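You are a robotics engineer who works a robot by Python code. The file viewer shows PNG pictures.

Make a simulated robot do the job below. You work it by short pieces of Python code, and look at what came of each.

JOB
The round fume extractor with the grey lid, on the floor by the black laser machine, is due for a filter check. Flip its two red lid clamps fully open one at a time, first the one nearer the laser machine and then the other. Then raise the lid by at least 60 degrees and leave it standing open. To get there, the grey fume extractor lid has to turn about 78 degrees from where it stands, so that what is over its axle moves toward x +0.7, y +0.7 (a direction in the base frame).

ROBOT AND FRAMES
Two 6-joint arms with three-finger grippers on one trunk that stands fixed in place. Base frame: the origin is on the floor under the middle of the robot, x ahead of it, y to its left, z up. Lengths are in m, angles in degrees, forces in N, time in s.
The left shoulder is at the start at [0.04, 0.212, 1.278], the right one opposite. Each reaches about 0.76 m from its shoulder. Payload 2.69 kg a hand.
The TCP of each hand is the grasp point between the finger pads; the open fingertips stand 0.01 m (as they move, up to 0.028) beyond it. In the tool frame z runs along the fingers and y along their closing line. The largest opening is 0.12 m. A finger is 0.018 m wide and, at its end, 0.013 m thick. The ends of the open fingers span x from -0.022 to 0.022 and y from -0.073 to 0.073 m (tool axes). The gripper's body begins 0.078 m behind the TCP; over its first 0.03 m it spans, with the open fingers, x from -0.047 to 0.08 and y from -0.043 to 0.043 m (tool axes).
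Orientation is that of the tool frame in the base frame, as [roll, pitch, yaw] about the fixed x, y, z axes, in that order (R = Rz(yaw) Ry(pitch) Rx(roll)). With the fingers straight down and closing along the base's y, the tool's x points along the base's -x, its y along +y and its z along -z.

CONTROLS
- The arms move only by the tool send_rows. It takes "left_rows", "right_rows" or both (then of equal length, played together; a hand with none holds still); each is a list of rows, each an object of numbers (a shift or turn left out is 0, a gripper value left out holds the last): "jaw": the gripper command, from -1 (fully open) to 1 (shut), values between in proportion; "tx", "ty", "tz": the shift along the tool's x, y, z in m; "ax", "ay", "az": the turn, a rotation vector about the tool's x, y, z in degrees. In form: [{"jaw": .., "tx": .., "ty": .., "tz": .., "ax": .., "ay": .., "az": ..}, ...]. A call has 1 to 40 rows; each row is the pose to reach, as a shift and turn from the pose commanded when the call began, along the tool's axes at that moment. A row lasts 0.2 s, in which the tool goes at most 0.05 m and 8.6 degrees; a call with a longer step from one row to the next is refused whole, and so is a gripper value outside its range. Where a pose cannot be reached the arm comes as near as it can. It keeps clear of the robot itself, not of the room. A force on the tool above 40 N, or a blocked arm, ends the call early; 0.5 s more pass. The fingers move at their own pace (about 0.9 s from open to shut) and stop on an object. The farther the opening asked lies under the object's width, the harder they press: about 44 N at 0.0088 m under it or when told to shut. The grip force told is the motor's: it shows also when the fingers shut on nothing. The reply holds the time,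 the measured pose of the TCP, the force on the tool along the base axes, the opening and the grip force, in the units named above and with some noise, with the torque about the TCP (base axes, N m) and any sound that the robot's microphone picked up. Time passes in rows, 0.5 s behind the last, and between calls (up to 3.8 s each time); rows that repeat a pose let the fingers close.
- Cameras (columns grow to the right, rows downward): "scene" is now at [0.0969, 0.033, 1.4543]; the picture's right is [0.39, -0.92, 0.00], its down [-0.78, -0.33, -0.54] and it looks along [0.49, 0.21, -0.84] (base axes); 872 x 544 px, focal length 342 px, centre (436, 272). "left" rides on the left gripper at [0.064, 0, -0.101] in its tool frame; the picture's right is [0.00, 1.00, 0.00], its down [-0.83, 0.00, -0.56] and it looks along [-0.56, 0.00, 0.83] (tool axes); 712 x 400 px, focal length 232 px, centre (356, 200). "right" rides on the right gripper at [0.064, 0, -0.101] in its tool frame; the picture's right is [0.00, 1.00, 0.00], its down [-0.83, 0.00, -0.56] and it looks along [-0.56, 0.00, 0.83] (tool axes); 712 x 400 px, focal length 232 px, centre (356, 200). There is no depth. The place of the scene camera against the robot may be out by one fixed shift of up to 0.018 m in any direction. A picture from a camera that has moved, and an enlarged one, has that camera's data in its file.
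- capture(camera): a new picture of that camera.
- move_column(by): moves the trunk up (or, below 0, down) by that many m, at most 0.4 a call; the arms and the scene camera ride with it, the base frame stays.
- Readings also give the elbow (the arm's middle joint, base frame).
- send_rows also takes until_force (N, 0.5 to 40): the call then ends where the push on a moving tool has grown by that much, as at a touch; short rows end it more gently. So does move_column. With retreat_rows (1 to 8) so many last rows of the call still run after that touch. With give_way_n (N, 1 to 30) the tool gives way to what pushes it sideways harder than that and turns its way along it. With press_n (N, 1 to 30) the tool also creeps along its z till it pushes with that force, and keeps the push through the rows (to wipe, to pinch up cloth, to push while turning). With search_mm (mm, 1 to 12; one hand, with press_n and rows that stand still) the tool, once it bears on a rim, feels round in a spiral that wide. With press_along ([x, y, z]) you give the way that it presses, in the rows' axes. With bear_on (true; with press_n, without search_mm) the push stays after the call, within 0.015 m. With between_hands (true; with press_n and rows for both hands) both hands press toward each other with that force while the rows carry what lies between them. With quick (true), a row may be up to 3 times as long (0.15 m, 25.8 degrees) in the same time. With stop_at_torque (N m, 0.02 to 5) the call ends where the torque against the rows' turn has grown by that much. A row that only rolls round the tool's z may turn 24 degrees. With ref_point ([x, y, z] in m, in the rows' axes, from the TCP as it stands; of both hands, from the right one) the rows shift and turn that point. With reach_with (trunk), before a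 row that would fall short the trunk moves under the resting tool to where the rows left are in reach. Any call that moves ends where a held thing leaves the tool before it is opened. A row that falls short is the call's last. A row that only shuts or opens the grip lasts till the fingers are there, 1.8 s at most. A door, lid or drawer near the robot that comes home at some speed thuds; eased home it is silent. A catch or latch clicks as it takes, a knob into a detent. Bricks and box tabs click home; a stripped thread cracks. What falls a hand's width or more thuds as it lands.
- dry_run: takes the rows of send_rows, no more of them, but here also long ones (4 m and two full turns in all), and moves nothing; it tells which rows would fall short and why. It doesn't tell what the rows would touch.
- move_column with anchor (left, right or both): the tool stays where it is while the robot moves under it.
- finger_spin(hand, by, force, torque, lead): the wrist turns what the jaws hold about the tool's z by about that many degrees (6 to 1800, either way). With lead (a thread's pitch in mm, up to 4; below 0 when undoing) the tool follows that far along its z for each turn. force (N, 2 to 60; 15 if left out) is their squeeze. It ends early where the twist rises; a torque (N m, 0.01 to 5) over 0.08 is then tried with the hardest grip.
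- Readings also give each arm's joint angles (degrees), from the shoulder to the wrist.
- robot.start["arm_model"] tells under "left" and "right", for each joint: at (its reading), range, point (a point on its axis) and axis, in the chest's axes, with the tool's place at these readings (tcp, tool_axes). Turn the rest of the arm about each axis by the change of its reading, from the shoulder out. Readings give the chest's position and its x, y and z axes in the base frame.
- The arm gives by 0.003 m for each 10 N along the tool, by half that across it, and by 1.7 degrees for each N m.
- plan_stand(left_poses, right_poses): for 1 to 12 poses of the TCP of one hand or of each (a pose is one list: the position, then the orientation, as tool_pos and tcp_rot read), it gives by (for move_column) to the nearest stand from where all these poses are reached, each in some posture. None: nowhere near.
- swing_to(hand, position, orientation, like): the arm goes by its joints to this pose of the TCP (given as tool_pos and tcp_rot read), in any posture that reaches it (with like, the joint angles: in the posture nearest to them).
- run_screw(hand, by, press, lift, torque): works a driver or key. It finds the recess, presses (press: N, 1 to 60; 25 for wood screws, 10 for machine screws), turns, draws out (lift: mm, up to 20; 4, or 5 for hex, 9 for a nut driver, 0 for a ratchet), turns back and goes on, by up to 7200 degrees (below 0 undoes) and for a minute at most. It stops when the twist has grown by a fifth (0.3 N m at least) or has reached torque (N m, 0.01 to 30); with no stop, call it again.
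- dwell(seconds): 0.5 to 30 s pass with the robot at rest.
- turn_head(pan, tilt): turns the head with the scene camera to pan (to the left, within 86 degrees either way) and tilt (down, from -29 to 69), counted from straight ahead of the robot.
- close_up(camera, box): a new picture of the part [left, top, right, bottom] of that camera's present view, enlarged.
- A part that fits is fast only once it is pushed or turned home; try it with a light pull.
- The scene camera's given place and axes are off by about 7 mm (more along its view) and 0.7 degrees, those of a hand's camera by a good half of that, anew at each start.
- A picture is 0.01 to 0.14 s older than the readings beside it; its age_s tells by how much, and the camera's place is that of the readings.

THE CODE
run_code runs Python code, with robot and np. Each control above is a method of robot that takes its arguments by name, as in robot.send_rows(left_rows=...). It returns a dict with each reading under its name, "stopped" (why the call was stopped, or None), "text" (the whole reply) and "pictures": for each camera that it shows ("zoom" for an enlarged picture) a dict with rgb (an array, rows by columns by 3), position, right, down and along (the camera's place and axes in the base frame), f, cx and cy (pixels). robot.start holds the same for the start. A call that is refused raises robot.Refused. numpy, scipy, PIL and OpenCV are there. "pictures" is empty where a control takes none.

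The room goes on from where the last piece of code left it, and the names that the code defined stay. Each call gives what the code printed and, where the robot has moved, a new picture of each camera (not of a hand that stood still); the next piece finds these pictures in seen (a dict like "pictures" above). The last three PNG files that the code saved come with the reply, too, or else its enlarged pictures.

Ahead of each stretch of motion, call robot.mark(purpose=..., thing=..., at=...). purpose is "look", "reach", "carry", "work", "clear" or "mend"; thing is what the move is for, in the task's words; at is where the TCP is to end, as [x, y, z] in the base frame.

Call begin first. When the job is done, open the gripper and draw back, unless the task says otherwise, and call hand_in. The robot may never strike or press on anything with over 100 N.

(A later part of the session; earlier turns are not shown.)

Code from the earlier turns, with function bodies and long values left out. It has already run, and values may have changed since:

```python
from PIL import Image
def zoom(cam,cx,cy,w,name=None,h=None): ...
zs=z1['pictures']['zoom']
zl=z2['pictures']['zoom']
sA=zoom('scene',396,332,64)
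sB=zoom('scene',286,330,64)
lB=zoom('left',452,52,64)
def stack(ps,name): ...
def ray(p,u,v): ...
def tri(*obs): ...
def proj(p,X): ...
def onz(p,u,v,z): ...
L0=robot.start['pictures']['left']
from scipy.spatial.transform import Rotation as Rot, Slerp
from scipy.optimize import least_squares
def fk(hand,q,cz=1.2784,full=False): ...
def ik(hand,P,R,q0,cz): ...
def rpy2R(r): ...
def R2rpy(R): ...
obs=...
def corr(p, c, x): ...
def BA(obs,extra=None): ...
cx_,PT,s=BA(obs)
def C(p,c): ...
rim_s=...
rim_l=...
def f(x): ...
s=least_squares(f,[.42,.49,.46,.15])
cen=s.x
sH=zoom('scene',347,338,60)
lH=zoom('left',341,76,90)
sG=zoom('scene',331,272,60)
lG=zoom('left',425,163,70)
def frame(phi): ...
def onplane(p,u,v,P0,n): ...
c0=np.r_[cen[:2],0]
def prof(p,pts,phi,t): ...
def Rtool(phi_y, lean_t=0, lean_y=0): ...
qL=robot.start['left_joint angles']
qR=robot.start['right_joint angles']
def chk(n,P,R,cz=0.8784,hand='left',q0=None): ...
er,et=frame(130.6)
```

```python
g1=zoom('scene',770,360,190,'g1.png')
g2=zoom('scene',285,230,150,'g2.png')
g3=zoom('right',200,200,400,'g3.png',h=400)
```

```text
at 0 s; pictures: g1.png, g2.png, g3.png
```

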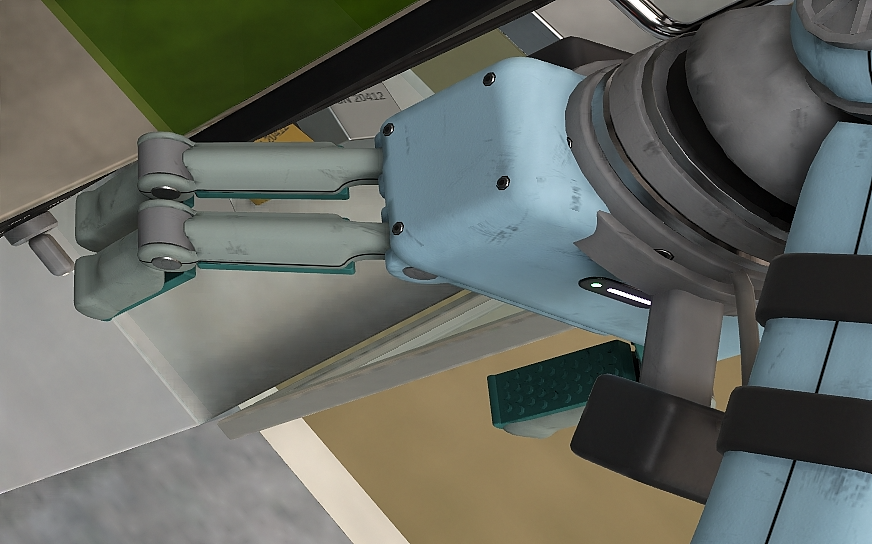

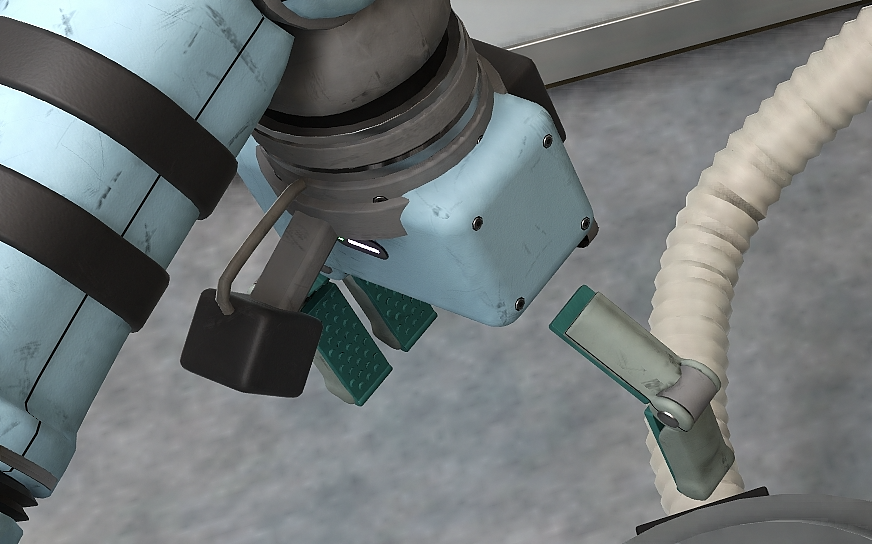

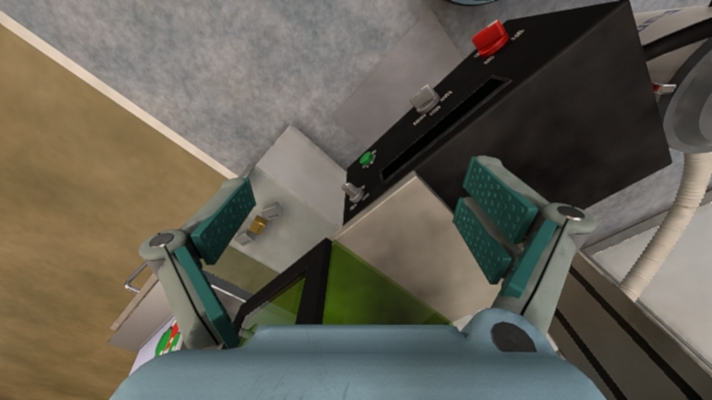

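```python
last=robot.start
def pose(h='left',r=None):
    r=r or last
    return np.array(r[h+'_tool_pos'],float),rpy2R(r[h+'_tcp_rot'])
def jaw(w): return float(np.clip(1-2*w/0.12,-1,1))
def torows(poses,h='left',base=None):
    P0,R0_=base or pose(h);rows=[]
    for it in poses:
        P,R=it[0],it[1]
        t=R0_.T@(P-P0);a=np.degrees(Rot.from_matrix(R0_.T@R).as_rotvec())
        row=dict(zip(['tx','ty','tz','ax','ay','az'],map(float,np.r_[t,a])))
        if len(it)>2 and it[2] is not None: row['jaw']=jaw(it[2])
        rows.append(row)
    return rows
def line(A,B,n,w=None,ease=True):
    sl=Slerp([0,1],Rot.from_matrix([A[1],B[1]]));out=[]
    for i in range(1,n+1):
        s=i/n
        if ease: s=0.5-0.5*np.cos(np.pi*s)
        out.append((np.array(A[0])*(1-s)+np.array(B[0])*s,sl(s).as_matrix(),w))
    return out
def show(r):
    global last
    last=r
    print('stopped:',r['stopped'])
    for k in ['time_s','left_tool_pos','left_tcp_rot','left_contact_force','left_torque','left_gripper_width','left_grasp_force','left_joint angles','right_tool_pos','right_contact_force','chest position']: print(' ',k,r.get(k))
    for l in r['text'].split('\n'):
        if 'sound' in l.lower() or 'short' in l.lower() or 'heard' in l.lower(): print('  >>',l)
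Lt=(np.array([0.44,0.295,0.96]),Rtool(92.5,22));Rt_=(np.array([0.31,-0.43,0.9115]),pose('right')[1])
chk('pre',*Lt,1.2784)
lr=torows(line(pose(),Lt,8,0.046));rr=torows(line(pose('right'),Rt_,8),'right')
d=robot.dry_run(left_rows=lr,right_rows=rr);print(d['text']);print({k:v for k,v in d.items() if k!='text'})
```

```text
pre [0.44  0.295 0.96 ] [  20.   21.    0.  112.   21. -109.   10.] 0.0 elb [0.16 0.31 1.03] wr [0.36 0.29 1.16]
every row is in reach
{'stopped': None, 'every row is in reach': '', 'pictures': {}}
at 0 s; pictures: scene
```

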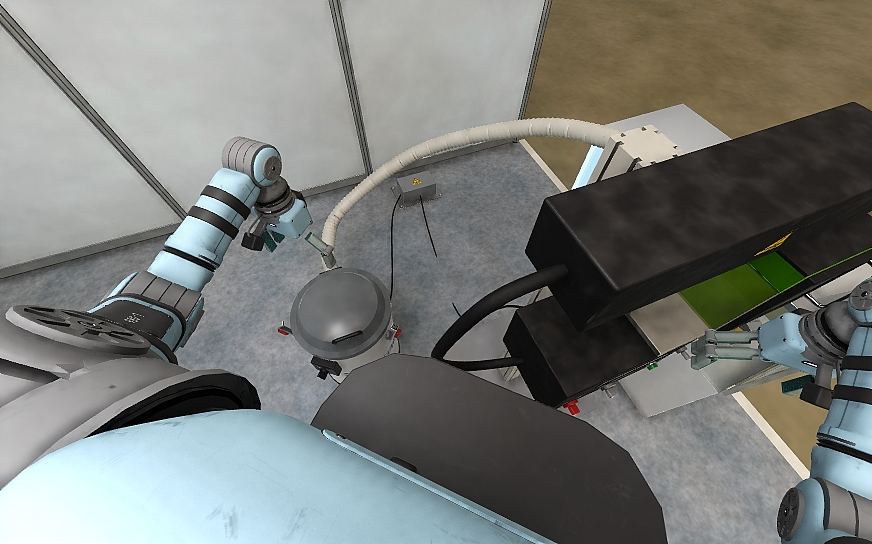

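```python
robot.mark(purpose='reach',thing='red lid clamp nearer the laser machine',at=[0.44,0.295,0.56])
r=robot.send_rows(left_rows=lr,right_rows=rr);show(r);print(r['text'])
```

```text
stopped: None
  time_s 2.0
  left_tool_pos [0.4396, 0.2948, 0.9611]
  left_tcp_rot [-179.9, 21.8, -177.4]
  left_contact_force [-0.1, 0.6, 0.9]
  left_torque [0.01, 0.0, 0.04]
  left_gripper_width 0.0455
  left_grasp_force 0.1
  left_joint angles [20.0, 20.4, 0.0, 111.9, 20.7, -108.8, 10.0]
  right_tool_pos [0.3096, -0.4289, 0.9098]
  right_contact_force [-0.3, 0.4, 0.1]
  chest position [0.0016, -0.0008, 1.2784]
time_s: 2.0
left_tool_pos: [0.4396, 0.2948, 0.9611]
left_tcp_rot: [-179.9, 21.8, -177.4]
left_contact_force: [-0.1, 0.6, 0.9]
left_torque: [0.01, 0.0, 0.04]
left_gripper_width: 0.0455
left_grasp_force: 0.1
left_joint angles: [20.0, 20.4, 0.0, 111.9, 20.7, -108.8, 10.0]
left_elbow: [0.1618, 0.3161, 1.0294]
right_tool_pos: [0.3096, -0.4289, 0.9098]
right_tcp_rot: [180.0, 0.1, -180.0]
right_contact_force: [-0.3, 0.4, 0.1]
right_torque: [0.01, -0.01, 0.03]
right_gripper_width: 0.1199
right_grasp_force: 0.0
right_joint angles: [1.1, 54.9, 0.0, 103.3, 55.8, -98.6, 11.0]
right_elbow: [0.0708, -0.4535, 1.1111]
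left joints allow a turn about the tool's z of: [180.0, -160.0]
right joints allow a turn about the tool's z of: [160.0, -180.0]
trunk travel left (down, up): [-0.405, 0.092]
chest position: [0.0016, -0.0008, 1.2784]
chest axes: [[1.0, 0.0001, -0.0002], [-0.0001, 1.0, 0.0001], [0.0002, -0.0001, 1.0]]
head pan, tilt: [23.2, 57.5]
at 2 s; pictures: scene, right, left
```

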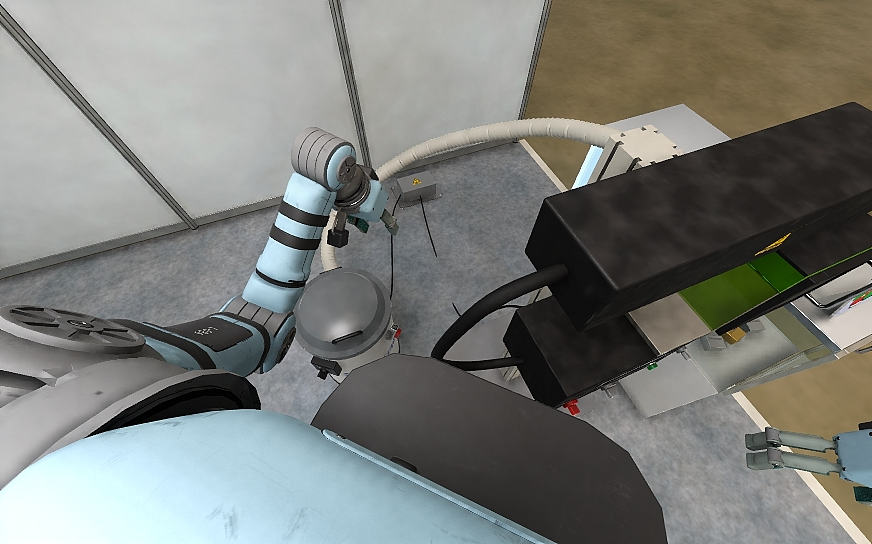

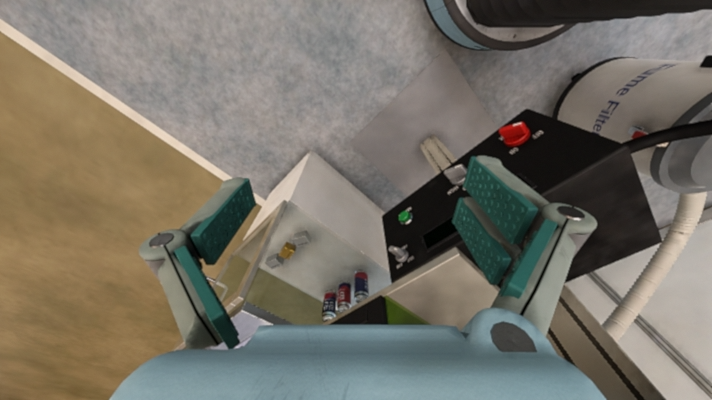

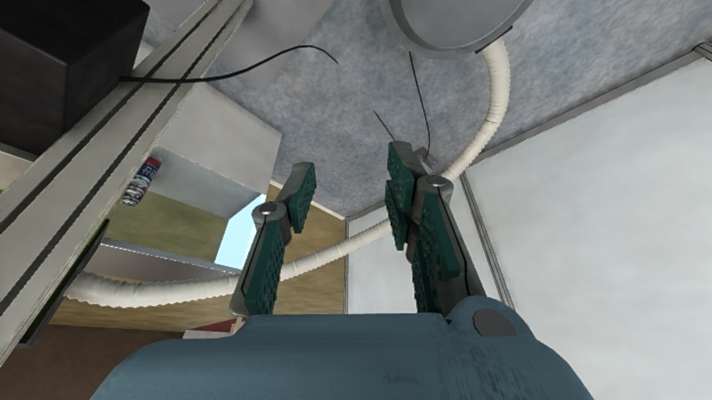

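```python
L1=seen['left'];R1=seen['right']
lG1=zoom('left',490,42,100);rA1=zoom('right',655,140,110)
r=robot.move_column(by=-0.4);show(r)
stack([lG1,rA1],'x.png')
```

```text
stopped: None
  time_s 7.6
  left_tool_pos [0.4391, 0.2952, 0.5611]
  left_tcp_rot [-179.8, 21.8, -177.4]
  left_contact_force [0.9, -0.1, 0.0]
  left_torque [0.03, 0.03, -0.03]
  left_gripper_width 0.0455
  left_grasp_force 0.1
  left_joint angles [19.9, 20.5, 0.0, 111.9, 20.9, -108.7, 10.1]
  right_tool_pos [0.3097, -0.4296, 0.5116]
  right_contact_force [-0.1, -1.0, -0.5]
  chest position [0.0001, -0.0002, 0.8788]
at 8 s; pictures: scene, right, left, x.png
```

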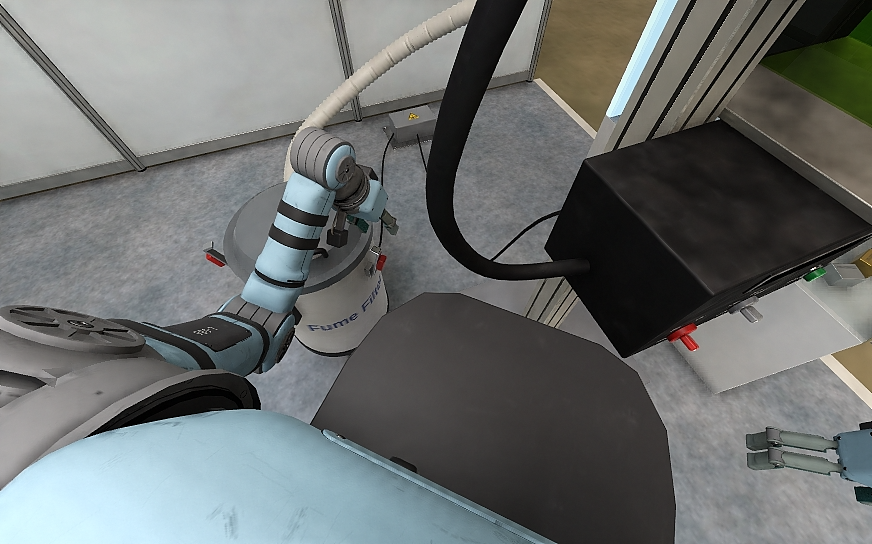

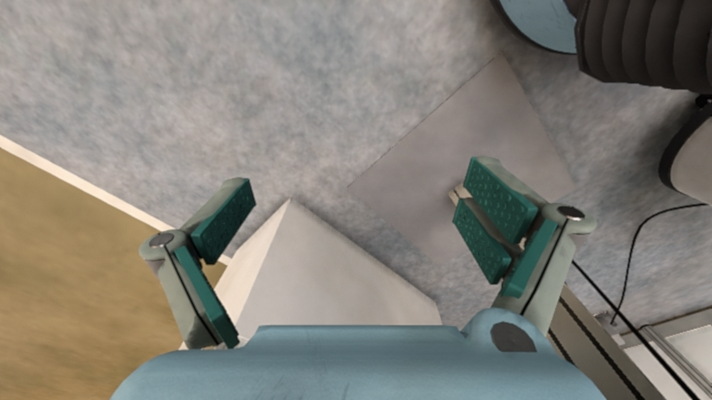

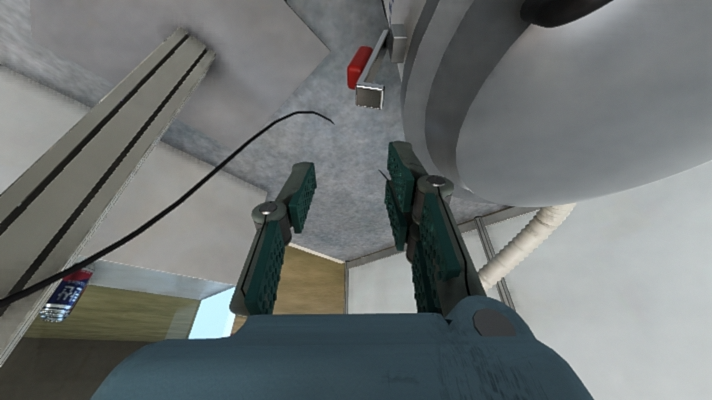

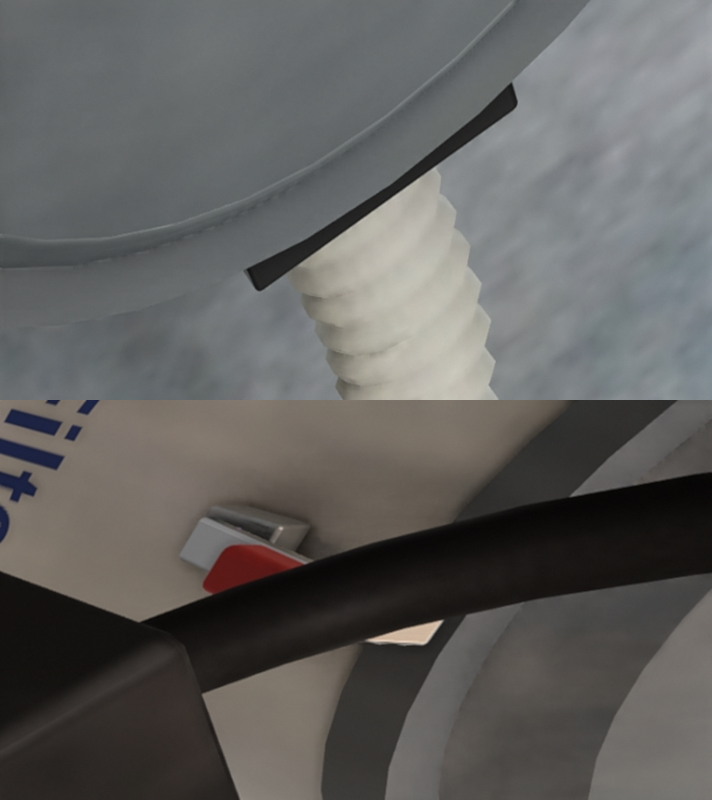

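```python
L2=seen['left'];S2=seen['scene']
lA2=zoom('left',378,68,180,'a.png')
sA2=zoom('scene',376,258,64);sB2=zoom('scene',216,254,64);stack([sA2,sB2],'b.png')
lF2=zoom('left',356,190,240,'c.png')
```

```text
at 8 s; pictures: a.png, b.png, c.png
```

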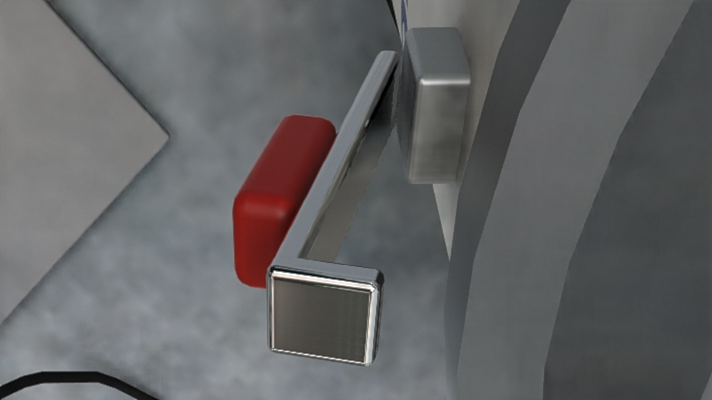

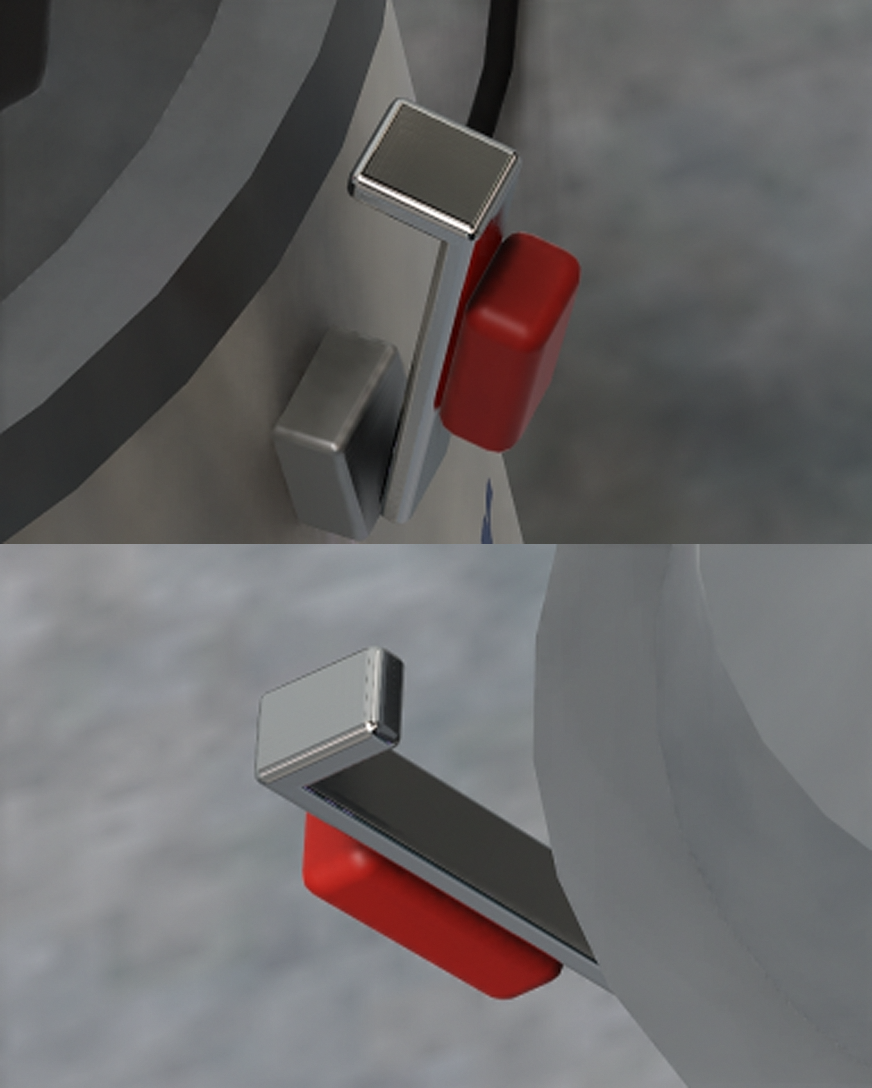

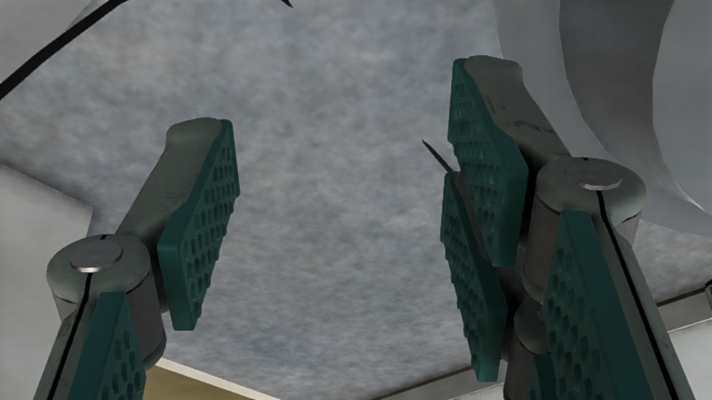

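```python
obs['Afi']+=[('l',lA2,370,365),('s',sA2,398,98)]
obs['Afo']+=[('l',lA2,271,351),('s',sA2,519,151)]
obs['Ano']+=[('l',lA2,269,269),('s',sA2,473,234)]
obs['Ani']+=[('l',lA2,378,284),('s',sA2,353,180)]
obs['Bno']+=[('s',sB2,258,776-544)]
obs['Bfo']+=[('s',sB2,260,697-544)]
obs['Bfi']+=[('s',sB2,375,647-544)]
obs['Bni']+=[('s',sB2,373,725-544)]
obs['hL']=[('s',sG,267,298),('l',lG,485,112),('l',lG1,518,104)]
obs['hR']=[('s',sG,594,197),('l',lG,237,312),('l',lG1,258,292)]
obs['Abot']=[('s',sA,373,386),('s',sA2,403,524),('l',lA2,381,50)]
obs['blk']=[('s',sA,333,345),('s',sA2,335,447),('l',lA2,420,82)]
obs['fplate']=[('l',zl,216,264),('l',lA2,171,137)]
obs['rt']+=[('s',S2,584.5,159)]
obs['rb']+=[('s',S2,545,247)]
obs['sign']+=[('s',S2,413,117.5)]
cx_,PT,s=BA(obs)
print(cx_.reshape(6,3)*np.array([1,57.3]*3)[:,None]); print(s.cost)
for n in PT: print(n,PT[n])
rim2=[(573,0),(528,110),(482,235),(462,330),(459,395)]
def f(x):
    r=[]
    for c,p,pts in [('s',zs,rim_s),('l',zl,rim_l),('l',lA2,rim2),('s',sA2,[(335,0),(305,85),(245,205),(150,315),(40,405)]),('s',sB2,[(556,0),(537,90),(534,210)])]:
        for uv in pts:
            P=onz(C(p,c),*uv,x[2]); r.append(np.hypot(*(P[:2]-x[:2]))-x[3])
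    return np.array(r)
s=least_squares(f,[.42,.49,.46,.15],loss='soft_l1',f_scale=.001);print(s.x,np.round(s.fun*1000,1));cen=s.x;c0=np.r_[cen[:2],0]
for k in 'AB':
    for n in ['fi','fo','no','ni']:
        d=PT[k+n]-cen[:3];print(k+n,np.hypot(*d[:2]).round(4),np.degrees(np.arctan2(d[1],d[0])).round(1),d[2].round(4))
P,R=pose()
def tooluv(p,uv,x):
    X=onplane(C(p,'l'),*uv,P+R[:,0]*x,R[:,0]);return R.T@(X-P)
for n,uv,x in [('2 tip in',(454,60),.022),('2 tip out',(520,62),.022),('2 knuckle out',(647,190),.022),('2 knuckle c',(593,180),.023),('2 pad rear',(495,265),.022),('1 tip in',(232,121),.009),('1 tip out',(168,125),.009),('1 kn out',(47,272),.009),('1 kn c',(96,256),.01)]:
    print(n,tooluv(lF2,uv,x))
```

```text
[[ 0.0013  0.005   0.0111]
 [ 0.1293  0.3027 -0.0547]
 [ 0.0036 -0.0005 -0.0037]
 [ 0.0108  0.4262  0.0017]
 [-0.0022  0.003  -0.003 ]
 [-0.0452 -0.0298 -0.1134]]
9.271114712260838
Afi [0.4472 0.3205 0.4719]
Afo [0.4482 0.3009 0.467 ]
Ano [0.4318 0.2999 0.4662]
Ani [0.4309 0.3198 0.471 ]
Bno [0.2963 0.6395 0.4669]
Bfo [0.3083 0.6496 0.4674]
Bfi [0.3211 0.6344 0.4728]
Bni [0.3084 0.6238 0.4733]
hL [0.5287 0.6518 0.4335]
hR [0.587  0.5978 0.4297]
ft [ 0.3373 -0.1388  0.7732]
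rt [ 0.4734 -0.0008  0.7742]
pc [ 0.4843 -0.2896  0.7804]
rb [ 0.474  -0.001   0.6006]
green [ 0.5227 -0.339   0.6559]
sign [1.4139 0.7052 0.0852]
plate [ 0.663  -0.6538 -0.0381]
Abot [0.4293 0.3274 0.3694]
blk [0.4269 0.3344 0.3932]
fplate [0.6021 0.2484 0.015 ]
[0.4298 0.4969 0.4612 0.158 ] [-0.4  2.9  2.1 -2.4 -1.2 -0.4  1.1  1.4  2.5  2.3  0.4 -0.4 -2.2 -2.3
 -2.4 -0.2 -0.1 -0.7  0.6  0.1  0.8  0.6 -0.5 -1.8  0.7  5.  -0.6 -0.9
  0.8  0.6 -0.8 -1.3 -0.4 -0.2 -0.6 -0.9  0.1  1.8  1.3 -0.3  0.3  0.2
  0.1]
Afi 0.1773 -84.4 0.0107
Afo 0.1969 -84.7 0.0058
Ano 0.1971 -89.4 0.0049
Ani 0.1771 -89.6 0.0098
Bfi 0.1753 128.3 0.0116
Bfo 0.1951 128.5 0.0062
Bno 0.1953 133.1 0.0057
Bni 0.1756 133.8 0.0121
2 tip in [0.022  0.023  0.0189]
2 tip out [0.022  0.035  0.0178]
2 knuckle out [ 0.022   0.0416 -0.0288]
2 knuckle c [ 0.023   0.0348 -0.028 ]
2 pad rear [ 0.022   0.0194 -0.0448]
1 tip in [ 0.009  -0.0197  0.0207]
1 tip out [ 0.009  -0.032   0.0189]
1 kn out [ 0.009  -0.0381 -0.0285]
1 kn c [ 0.01   -0.0319 -0.0262]
at 8 s; pictures: none, as the robot has not moved
```

```python
def tuv(p,uv,x,r,cor=True):
    P,R=pose('left',r)
    X=onplane(C(p,'l') if cor else p,*uv,P+R[:,0]*x,R[:,0]);return R.T@(X-P)
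for cor in (False,True):
    print(cor)
    print('open 2',tuv(zl,(523,306),.022,robot.start,cor),'1',tuv(zl,(82,352),.009,robot.start,cor))
    print('open kn 2',tuv(L0,(557,205),.023,robot.start,cor),'1',tuv(L0,(155,236),.010,robot.start,cor))
    print('now 2',tuv(lF2,(454,60),.022,last,cor),'far2',tuv(lF2,(446,173),-.004,last,cor),'1',tuv(lF2,(232,121),.009,last,cor),tuv(lF2,(240,193),-.009,last,cor))
    print('now kn',tuv(lF2,(593,180),.023,last,cor),tuv(lF2,(96,256),.010,last,cor))
for p,r_ in [(L0,robot.start),(L2,last),(lA2,last)]:
    P,R=pose('left',r_);print(R.T@(p['position']-P),R.T@np.array(p['along']),R.T@np.array(p['right']))
sF=zoom('scene',375,228,110,'a.png')
Image.fromarray(L0['rgb'][130:330,120:600]).resize((1440,600),Image.LANCZOS).save('b.png')
```

```text
False
open 2 [0.022  0.0499 0.0002] 1 [ 0.009  -0.0568  0.0031]
open kn 2 [ 0.023   0.0613 -0.0431] 1 [ 0.01   -0.0681 -0.0421]
now 2 [0.022  0.0174 0.0147] far2 [-0.004   0.0185  0.0211] 1 [ 0.009  -0.0233  0.0181] [-0.009  -0.024   0.0218]
now kn [ 0.023   0.0287 -0.0296] [ 0.01   -0.0347 -0.0268]
True
open 2 [0.022  0.0575 0.0036] 1 [ 0.009  -0.0546  0.005 ]
open kn 2 [ 0.023   0.0696 -0.0424] 1 [ 0.01   -0.0666 -0.0421]
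now 2 [0.022  0.023  0.0189] far2 [-0.004   0.0238  0.0228] 1 [ 0.009  -0.0197  0.0207] [-0.009  -0.0202  0.0233]
now kn [ 0.023   0.0348 -0.028 ] [ 0.01   -0.0319 -0.0262]
[ 0.0636  0.0007 -0.1007] [-0.5557 -0.0041  0.8313] [-0.0052  1.      0.0014]
[ 0.0638  0.0004 -0.1016] [-0.5556 -0.0023  0.8314] [-0.004   1.      0.0001]
[ 0.0638  0.0004 -0.1016] [-0.5556 -0.0023  0.8314] [-0.004   1.      0.0001]
at 8 s; pictures: a.png, b.png
```

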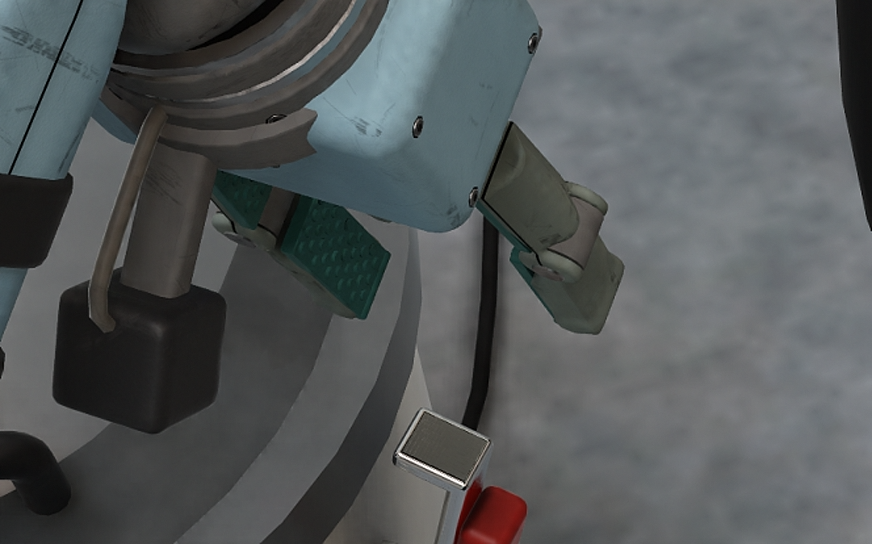

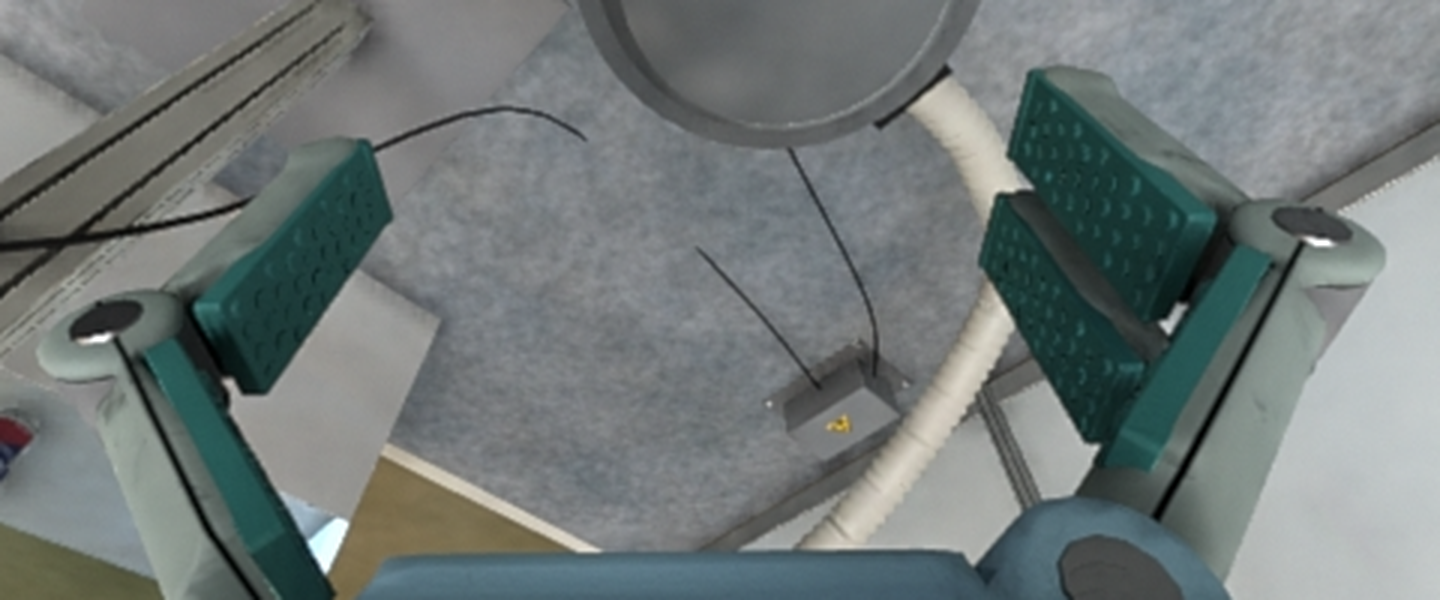

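```python
r2=last
P0_,R0m=pose('left',robot.start);P2_,R2m=pose('left',r2)
for x in (.022,.004,-.004,-.022): print(x,proj(C(sF,'s'),P2_+R2m@np.array([x,.02275,.026])))
known=[]
for uv,x,y in [((1030,70),.022,.06),((1009,157),.004,.06),((998,196),-.004,.06),((980,262),-.022,.06),((369,142),.009,-.06),((393,215),-.009,-.06)]:
    known.append(('l',L0,uv[0]/3+120,uv[1]/3+130,P0_,R0m,np.array([x,y,0]),0))
for uv,x,y in [((454,60),.022,1),((448,135),.004,1),((446,173),-.004,1),((441,235),-.022,1),((232,121),.009,-1),((240,193),-.009,-1)]:
    known.append(('l',lF2,*uv,P2_,R2m,np.array([x,y*.02275,0]),1))
known+=[('s',sF,365,318,P2_,R2m,np.array([.022,.02275,0]),1),('s',sF,391,252,P2_,R2m,np.array([.004,.02275,0]),1)]
def BA2(obs):
    names=list(obs);X0=np.array([tri(*[o[1:] for o in obs[n]])[0] for n in names])
    sig=np.r_[[.010]*3,[np.radians(.5)]*3,[.004]*3,[np.radians(.35)]*3,[.004]*3,[np.radians(.35)]*3]
    def f(x):
        r=list(x[:18]/sig);X=x[21:].reshape(-1,3)
        r+=[(x[18]-.0095)/.001,(x[19]-.026)/.003,x[20]/.001]
        for n,P in zip(names,X):
            for c,p,u,v in obs[n]:
                dist=np.linalg.norm(P-p['position'])
                r+=list((proj(corr(p,c,x),P)-[u,v])/p['f']/np.hypot(0.002,.0005/dist))
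        for c,p,u,v,P,R,t,k in known:
            Q=P+R@(t+[0,np.sign(t[1])*x[20],x[18+k]]);dist=np.linalg.norm(Q-p['position'])
            r+=list((proj(corr(p,c,x),Q)-[u,v])/p['f']/np.hypot(0.002,.001/dist))
        return np.array(r)
    s=least_squares(f,np.r_[np.zeros(18),.01,.026,0,X0.ravel()],loss='soft_l1')
    return s.x[:18],dict(zip(names,s.x[21:].reshape(-1,3))),s
obs.pop('plate',None)
cx_,PT,s=BA2(obs)
print(cx_.reshape(6,3)*np.array([1,57.3]*3)[:,None],s.x[18:21]); print(s.cost)
for n in PT: print(n,PT[n])
s=least_squares(f,[.42,.49,.46,.15],loss='soft_l1',f_scale=.001);print(s.x);cen=s.x;c0=np.r_[cen[:2],0]
for k in 'AB':
    for n in ['fi','fo','no','ni']:
        d=PT[k+n]-cen[:3];print(k+n,np.hypot(*d[:2]).round(4),np.degrees(np.arctan2(d[1],d[0])).round(1),d[2].round(4))
prof(C(sA2,'s'),[('top out',(473,236)),('hook in top',(352,180)),('hook in bot',(349,196)),('corner',(443,240)),('bot out',(404,524)),('bot in',(382,515))],-87.1,-0.0085)
prof(C(sA2,'s'),[('blk ti',(275,430)),('blk to',(340,448)),('blk bo',(364,540)),('blk bi',(297,518))],-87.1,-0.011)
```

```text
0.022 [358.7916 328.062 ]
0.004 [385.3364 260.6197]
-0.004 [397.061 230.831]
-0.022 [423.2787 164.22  ]
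[[ 0.0007  0.0077  0.0077]
 [ 0.0937  0.315  -0.0468]
 [ 0.002  -0.0017 -0.0077]
 [ 0.1449  0.3556  0.1323]
 [-0.0045  0.0008 -0.007 ]
 [ 0.0343 -0.0208 -0.1074]] [0.0095 0.0273 0.0002]
10.245788628207567
Afi [0.4424 0.3186 0.4738]
Afo [0.4434 0.299  0.4689]
Ano [0.4271 0.2981 0.468 ]
Ani [0.4261 0.318  0.4729]
Bno [0.2923 0.6389 0.4672]
Bfo [0.3044 0.649  0.4677]
Bfi [0.3172 0.6337 0.4731]
Bni [0.3045 0.623  0.4737]
hL [0.5236 0.649  0.437 ]
hR [0.5815 0.595  0.4334]
ft [ 0.3327 -0.1402  0.7744]
rt [ 0.4693 -0.002   0.7755]
pc [ 0.4806 -0.2914  0.7809]
rb [ 0.4685 -0.0023  0.6034]
green [ 0.519  -0.3411  0.6558]
sign [1.4023 0.6996 0.0912]
Abot [0.4245 0.3256 0.3716]
blk [0.4221 0.3325 0.3954]
fplate [0.5952 0.2469 0.0192]
[0.4254 0.4951 0.463  0.158 ]
Afi 0.1774 -84.5 0.0108
Afo 0.197 -84.8 0.0059
Ano 0.197 -89.5 0.005
Ani 0.1771 -89.8 0.0099
Bfi 0.1758 128.0 0.0101
Bfo 0.1958 128.2 0.0047
Bno 0.1959 132.8 0.0042
Bni 0.176 133.4 0.0107
top out 0.1967 0.4681
hook in top 0.1773 0.4731
hook in bot 0.1759 0.4684
corner 0.1911 0.4643
bot out 0.1691 0.3701
bot in 0.165 0.3708
blk ti 0.1503 0.393
blk to 0.1625 0.3941
blk bo 0.1618 0.3647
blk bi 0.1491 0.3647
at 8 s; pictures: none, as the robot has not moved
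```

```python
phiA=-87.15;erA,etA=frame(phiA)
RA=Rtool(phiA+180,4)
tipA=np.array([0,.02275,.027])
def poseA(r_,z_): return (c0+erA*r_+[0,0,z_]-RA@tipA,RA)
T=poseA(0.173,0.466);chk('A0',*T)
ps=line(pose(),T,8)
for P,R,_ in ps:
    t=P+R@tipA;print(((t-c0)@erA).round(4),((t-c0)@etA).round(4),t[2].round(4))
rows=torows(ps);d=robot.dry_run(left_rows=rows);print(d['text'])
if 'every row' in d['text']:
    robot.mark(purpose='reach',thing='red lid clamp nearer the laser machine',at=T[0].tolist())
    show(robot.send_rows(left_rows=rows))
    a=zoom('left',370,150,240,'a.png');b=zoom('scene',378,255,100,'b.png')
```

```text
A0 [0.433 0.3   0.493] [  26.   16.    0.   89.   15. -111.    2.] 0.0 elb [0.19 0.29 0.64] wr [0.42 0.3  0.71]
0.1776 0.0134 0.5332
0.177 0.0119 0.5256
0.1763 0.0097 0.5141
0.1754 0.007 0.5007
0.1745 0.0043 0.4873
0.1737 0.0021 0.4761
0.1732 0.0005 0.4686
0.173 -0.0 0.466
every row is in reach
stopped: None
  time_s 9.5
  left_tool_pos [0.4334, 0.2993, 0.492]
  left_tcp_rot [179.9, 4.2, -177.2]
  left_contact_force [0.1, -0.2, 0.3]
  left_torque [-0.03, -0.01, -0.02]
  left_gripper_width 0.0455
  left_grasp_force 0.0
  left_joint angles [26.0, 15.3, 0.0, 88.6, 14.9, -110.5, 2.3]
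  right_tool_pos [0.3097, -0.4296, 0.5112]
  right_contact_force [-0.2, -0.1, -0.2]
  chest position [0.0002, -0.0002, 0.8788]
at 9 s; pictures: scene, left, a.png, b.png
```

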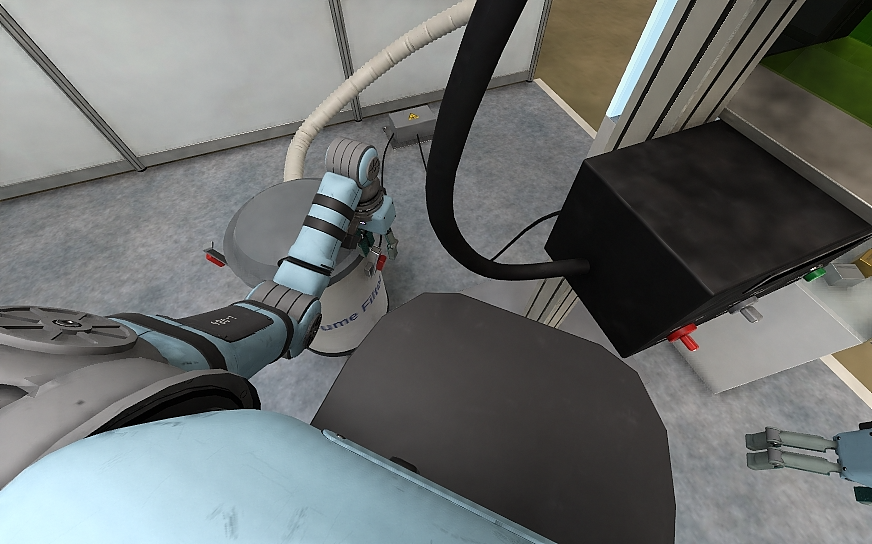

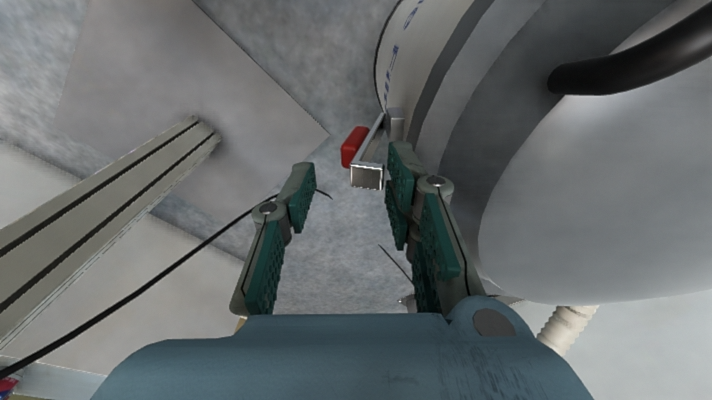

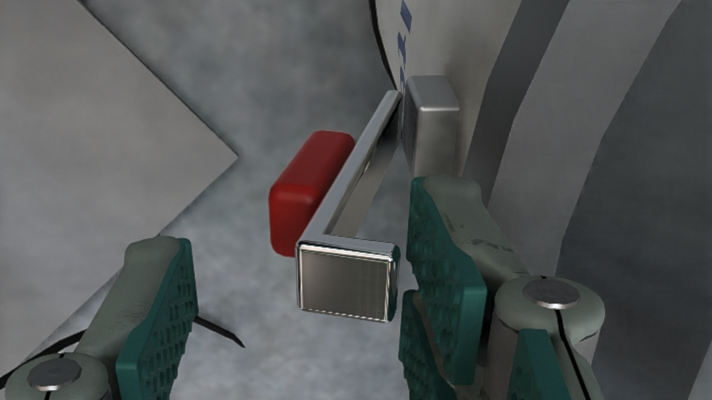

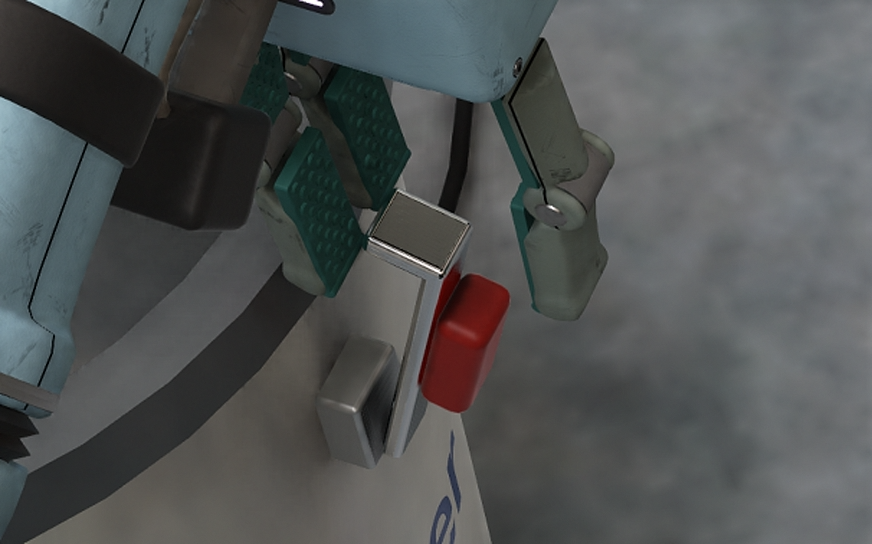

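```python
lA3,sA3=a,b;L3=seen['left'];S3=seen['scene'];r3=last
sG3=zoom('scene',292,184,70);lH3=zoom('left',620,70,184)
def arc(th,Q=(0.167,0.372),rho0=0.0935,rho1=0.080,t0=4,t1=28):
    s=np.clip((th-t0)/(t1-t0),0,1);rho=rho0+(rho1-rho0)*(1-(1-s)**1.5)
    return Q[0]+rho*np.sin(np.radians(th)),Q[1]+rho*np.cos(np.radians(th))
ps=[poseA(*arc(t)) for t in np.arange(7,53,3)]
rows=torows(ps)
robot.mark(purpose='work',thing='red lid clamp nearer the laser machine',at=ps[-1][0].tolist())
r=robot.send_rows(left_rows=rows,until_force=12);show(r);print(r['text'][:300])
P,R=pose();t=P+R@tipA;print((t-c0)@erA,t[2])
a=zoom('left',385,170,240,'a.png');b=zoom('scene',388,272,100,'b.png')
```

```text
stopped: None
  time_s 13.1
  left_tool_pos [0.4359, 0.2431, 0.4478]
  left_tcp_rot [-180.0, 3.8, -177.1]
  left_contact_force [0.1, -0.8, -0.1]
  left_torque [0.0, 0.06, 0.0]
  left_gripper_width 0.0455
  left_grasp_force 0.0
  left_joint angles [24.3, 4.9, 0.0, 83.0, 4.6, -103.4, 2.1]
  right_tool_pos [0.3094, -0.4296, 0.5101]
  right_contact_force [-0.1, 0.8, -1.3]
  chest position [0.0002, -0.0002, 0.8788]
time_s: 13.1
left_tool_pos: [0.4359, 0.2431, 0.4478]
left_tcp_rot: [-180.0, 3.8, -177.1]
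left_contact_force: [0.1, -0.8, -0.1]
left_torque: [0.0, 0.06, 0.0]
left_gripper_width: 0.0455
left_grasp_force: 0.0
left_joint angles: [24.3, 4.9, 0.0, 83.0, 4.6, -103.4, 2.1]
left_elbow: [0.1843, 0.2376, 0.626
0.22946969119774033 0.4208593603561146
at 13 s; pictures: scene, left, a.png, b.png
```

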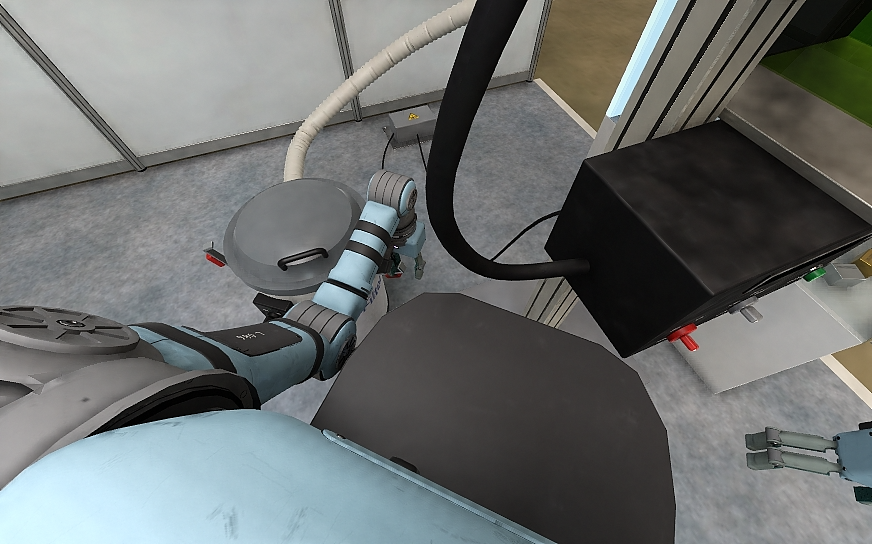

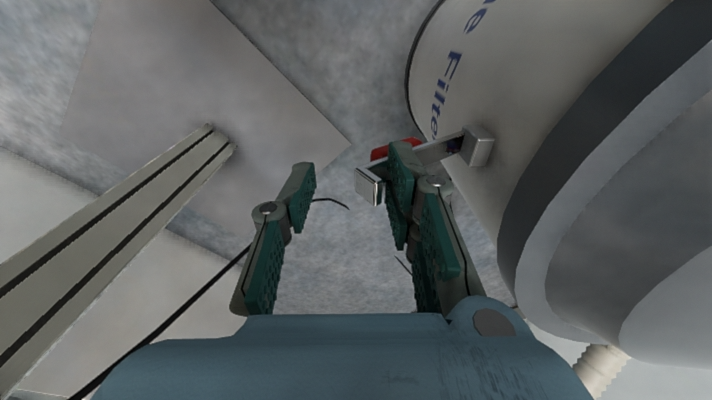

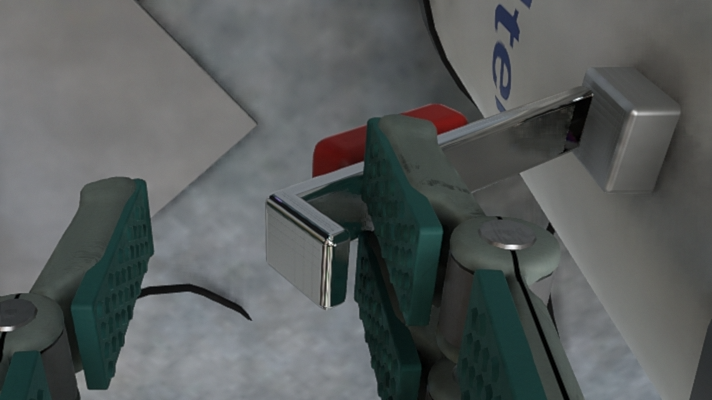

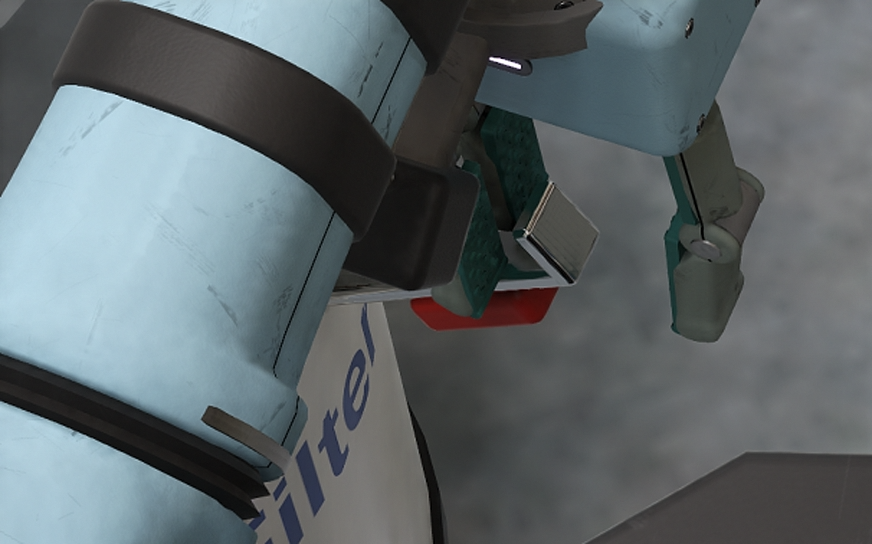

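```python
lA4,sA4=a,b;r4=last
prof(C(lA4,'l'),[('top out',(267,198)),('hook in top',(329,242)),('bot in',(590,94)),('bot out',(583,87))],phiA,-0.0085)
prof(C(sA4,'s'),[('top out',(574,284)),('hook in top',(523,233))],phiA,-0.0085)
print(tri((C(lA4,'l'),267,198),(C(sA4,'s'),574,284)))
prof(C(lA3,'l'),[('top out',(297,244)),('hook in top',(393,254)),('bot in',(401,92)),('bot out',(387,90))],phiA,-0.0085)
sH4=zoom('scene',302,260,90,'a.png');sL4=zoom('scene',290,235,200,'b.png')
```

```text
top out 0.2495 0.4286
hook in top 0.2381 0.445
bot in 0.1629 0.3741
bot out 0.1629 0.369
top out 0.2501 0.4284
hook in top 0.2379 0.4448
(array([0.4303, 0.2455, 0.4268]), [np.float64(6.743118483163219e-05), np.float64(6.743118483158543e-05)])
top out 0.1969 0.4714
hook in top 0.1776 0.4758
bot in 0.1649 0.3735
bot out 0.1692 0.3714
at 13 s; pictures: a.png, b.png
```

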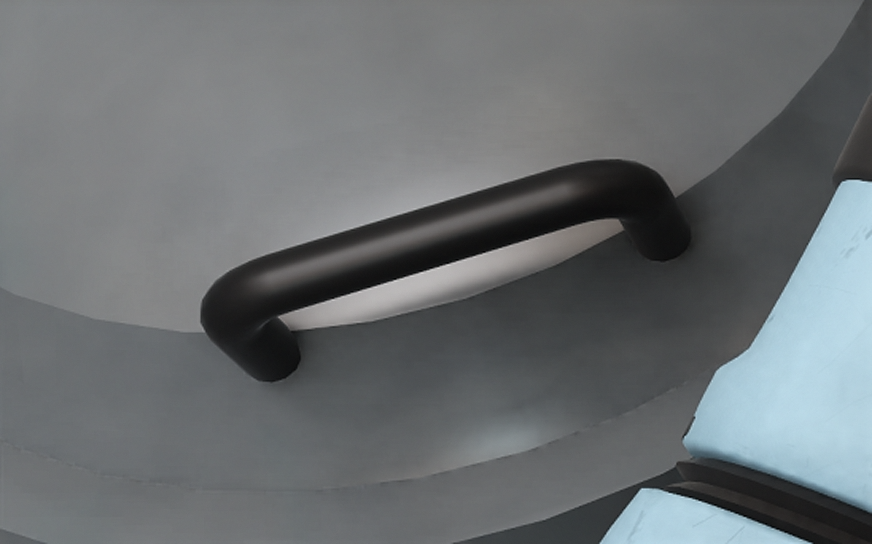

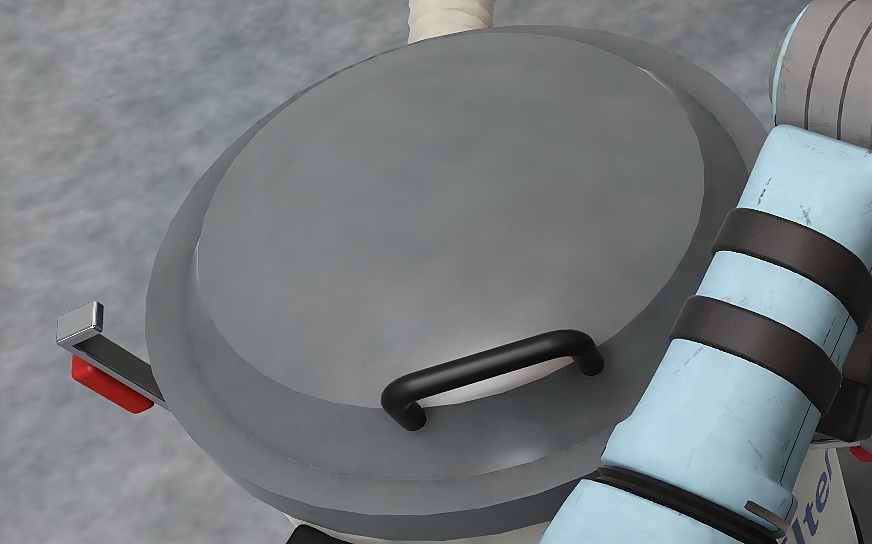

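```python
Q=(0.167,0.374)
ps=[poseA(*arc(t,Q)) for t in np.arange(56,141,3)]
print(chk('end',*ps[-1]))
rows=torows(ps)
robot.mark(purpose='work',thing='red lid clamp nearer the laser machine',at=poseA(*arc(100,Q))[0].tolist())
r=robot.send_rows(left_rows=rows,until_force=5);show(r);print(r['text'][:300])
P,R=pose();t=P+R@tipA;print((t-c0)@erA,t[2],np.degrees(np.arctan2((t-c0)@erA-Q[0],t[2]-Q[1])))
a=zoom('left',405,170,240,'a.png');b=zoom('scene',392,285,100,'b.png')
```

```text
end [0.436 0.254 0.34 ] [ 25.   5.   0.  56.   5. -77.  -0.] 0.0 elb [0.19 0.24 0.63] wr [0.42 0.25 0.56]
[ 24.8718   5.3401   0.      55.6739   4.9255 -76.683   -0.1976]
stopped: stopped in row 7 (left hand): the force on the tool changed by as much as was asked; the commanded pose now lies on the row's line, as far along as the tool got
  time_s 15.0
  left_tool_pos [0.4363, 0.2312, 0.4322]
  left_tcp_rot [179.7, 4.4, -177.2]
  left_contact_force [0.3, 1.1, 2.2]
  left_torque [0.01, 0.01, 0.01]
  left_gripper_width 0.0455
  left_grasp_force 0.4
  left_joint angles [23.5, 2.8, 0.0, 80.6, 2.2, -99.8, 2.2]
  right_tool_pos [0.3093, -0.4296, 0.5101]
  right_contact_force [0.7, 0.3, 0.3]
  chest position [0.0, -0.0003, 0.8788]
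time_s: 15.0
left_tool_pos: [0.4363, 0.2312, 0.4322]
left_tcp_rot: [179.7, 4.4, -177.2]
left_contact_force: [0.3, 1.1, 2.2]
left_torque: [0.01, 0.01, 0.01]
left_gripper_width: 0.0455
left_grasp_force: 0.4
left_joint angles: [23.5, 2.8, 0.0, 80.6, 2.2, -99.8, 2.2]
left_elbow: [0.183, 0.2257, 0.6201]

0.24123716303826673 0.40539871181477116 67.07400005070247
at 15 s; pictures: scene, left, a.png, b.png
```

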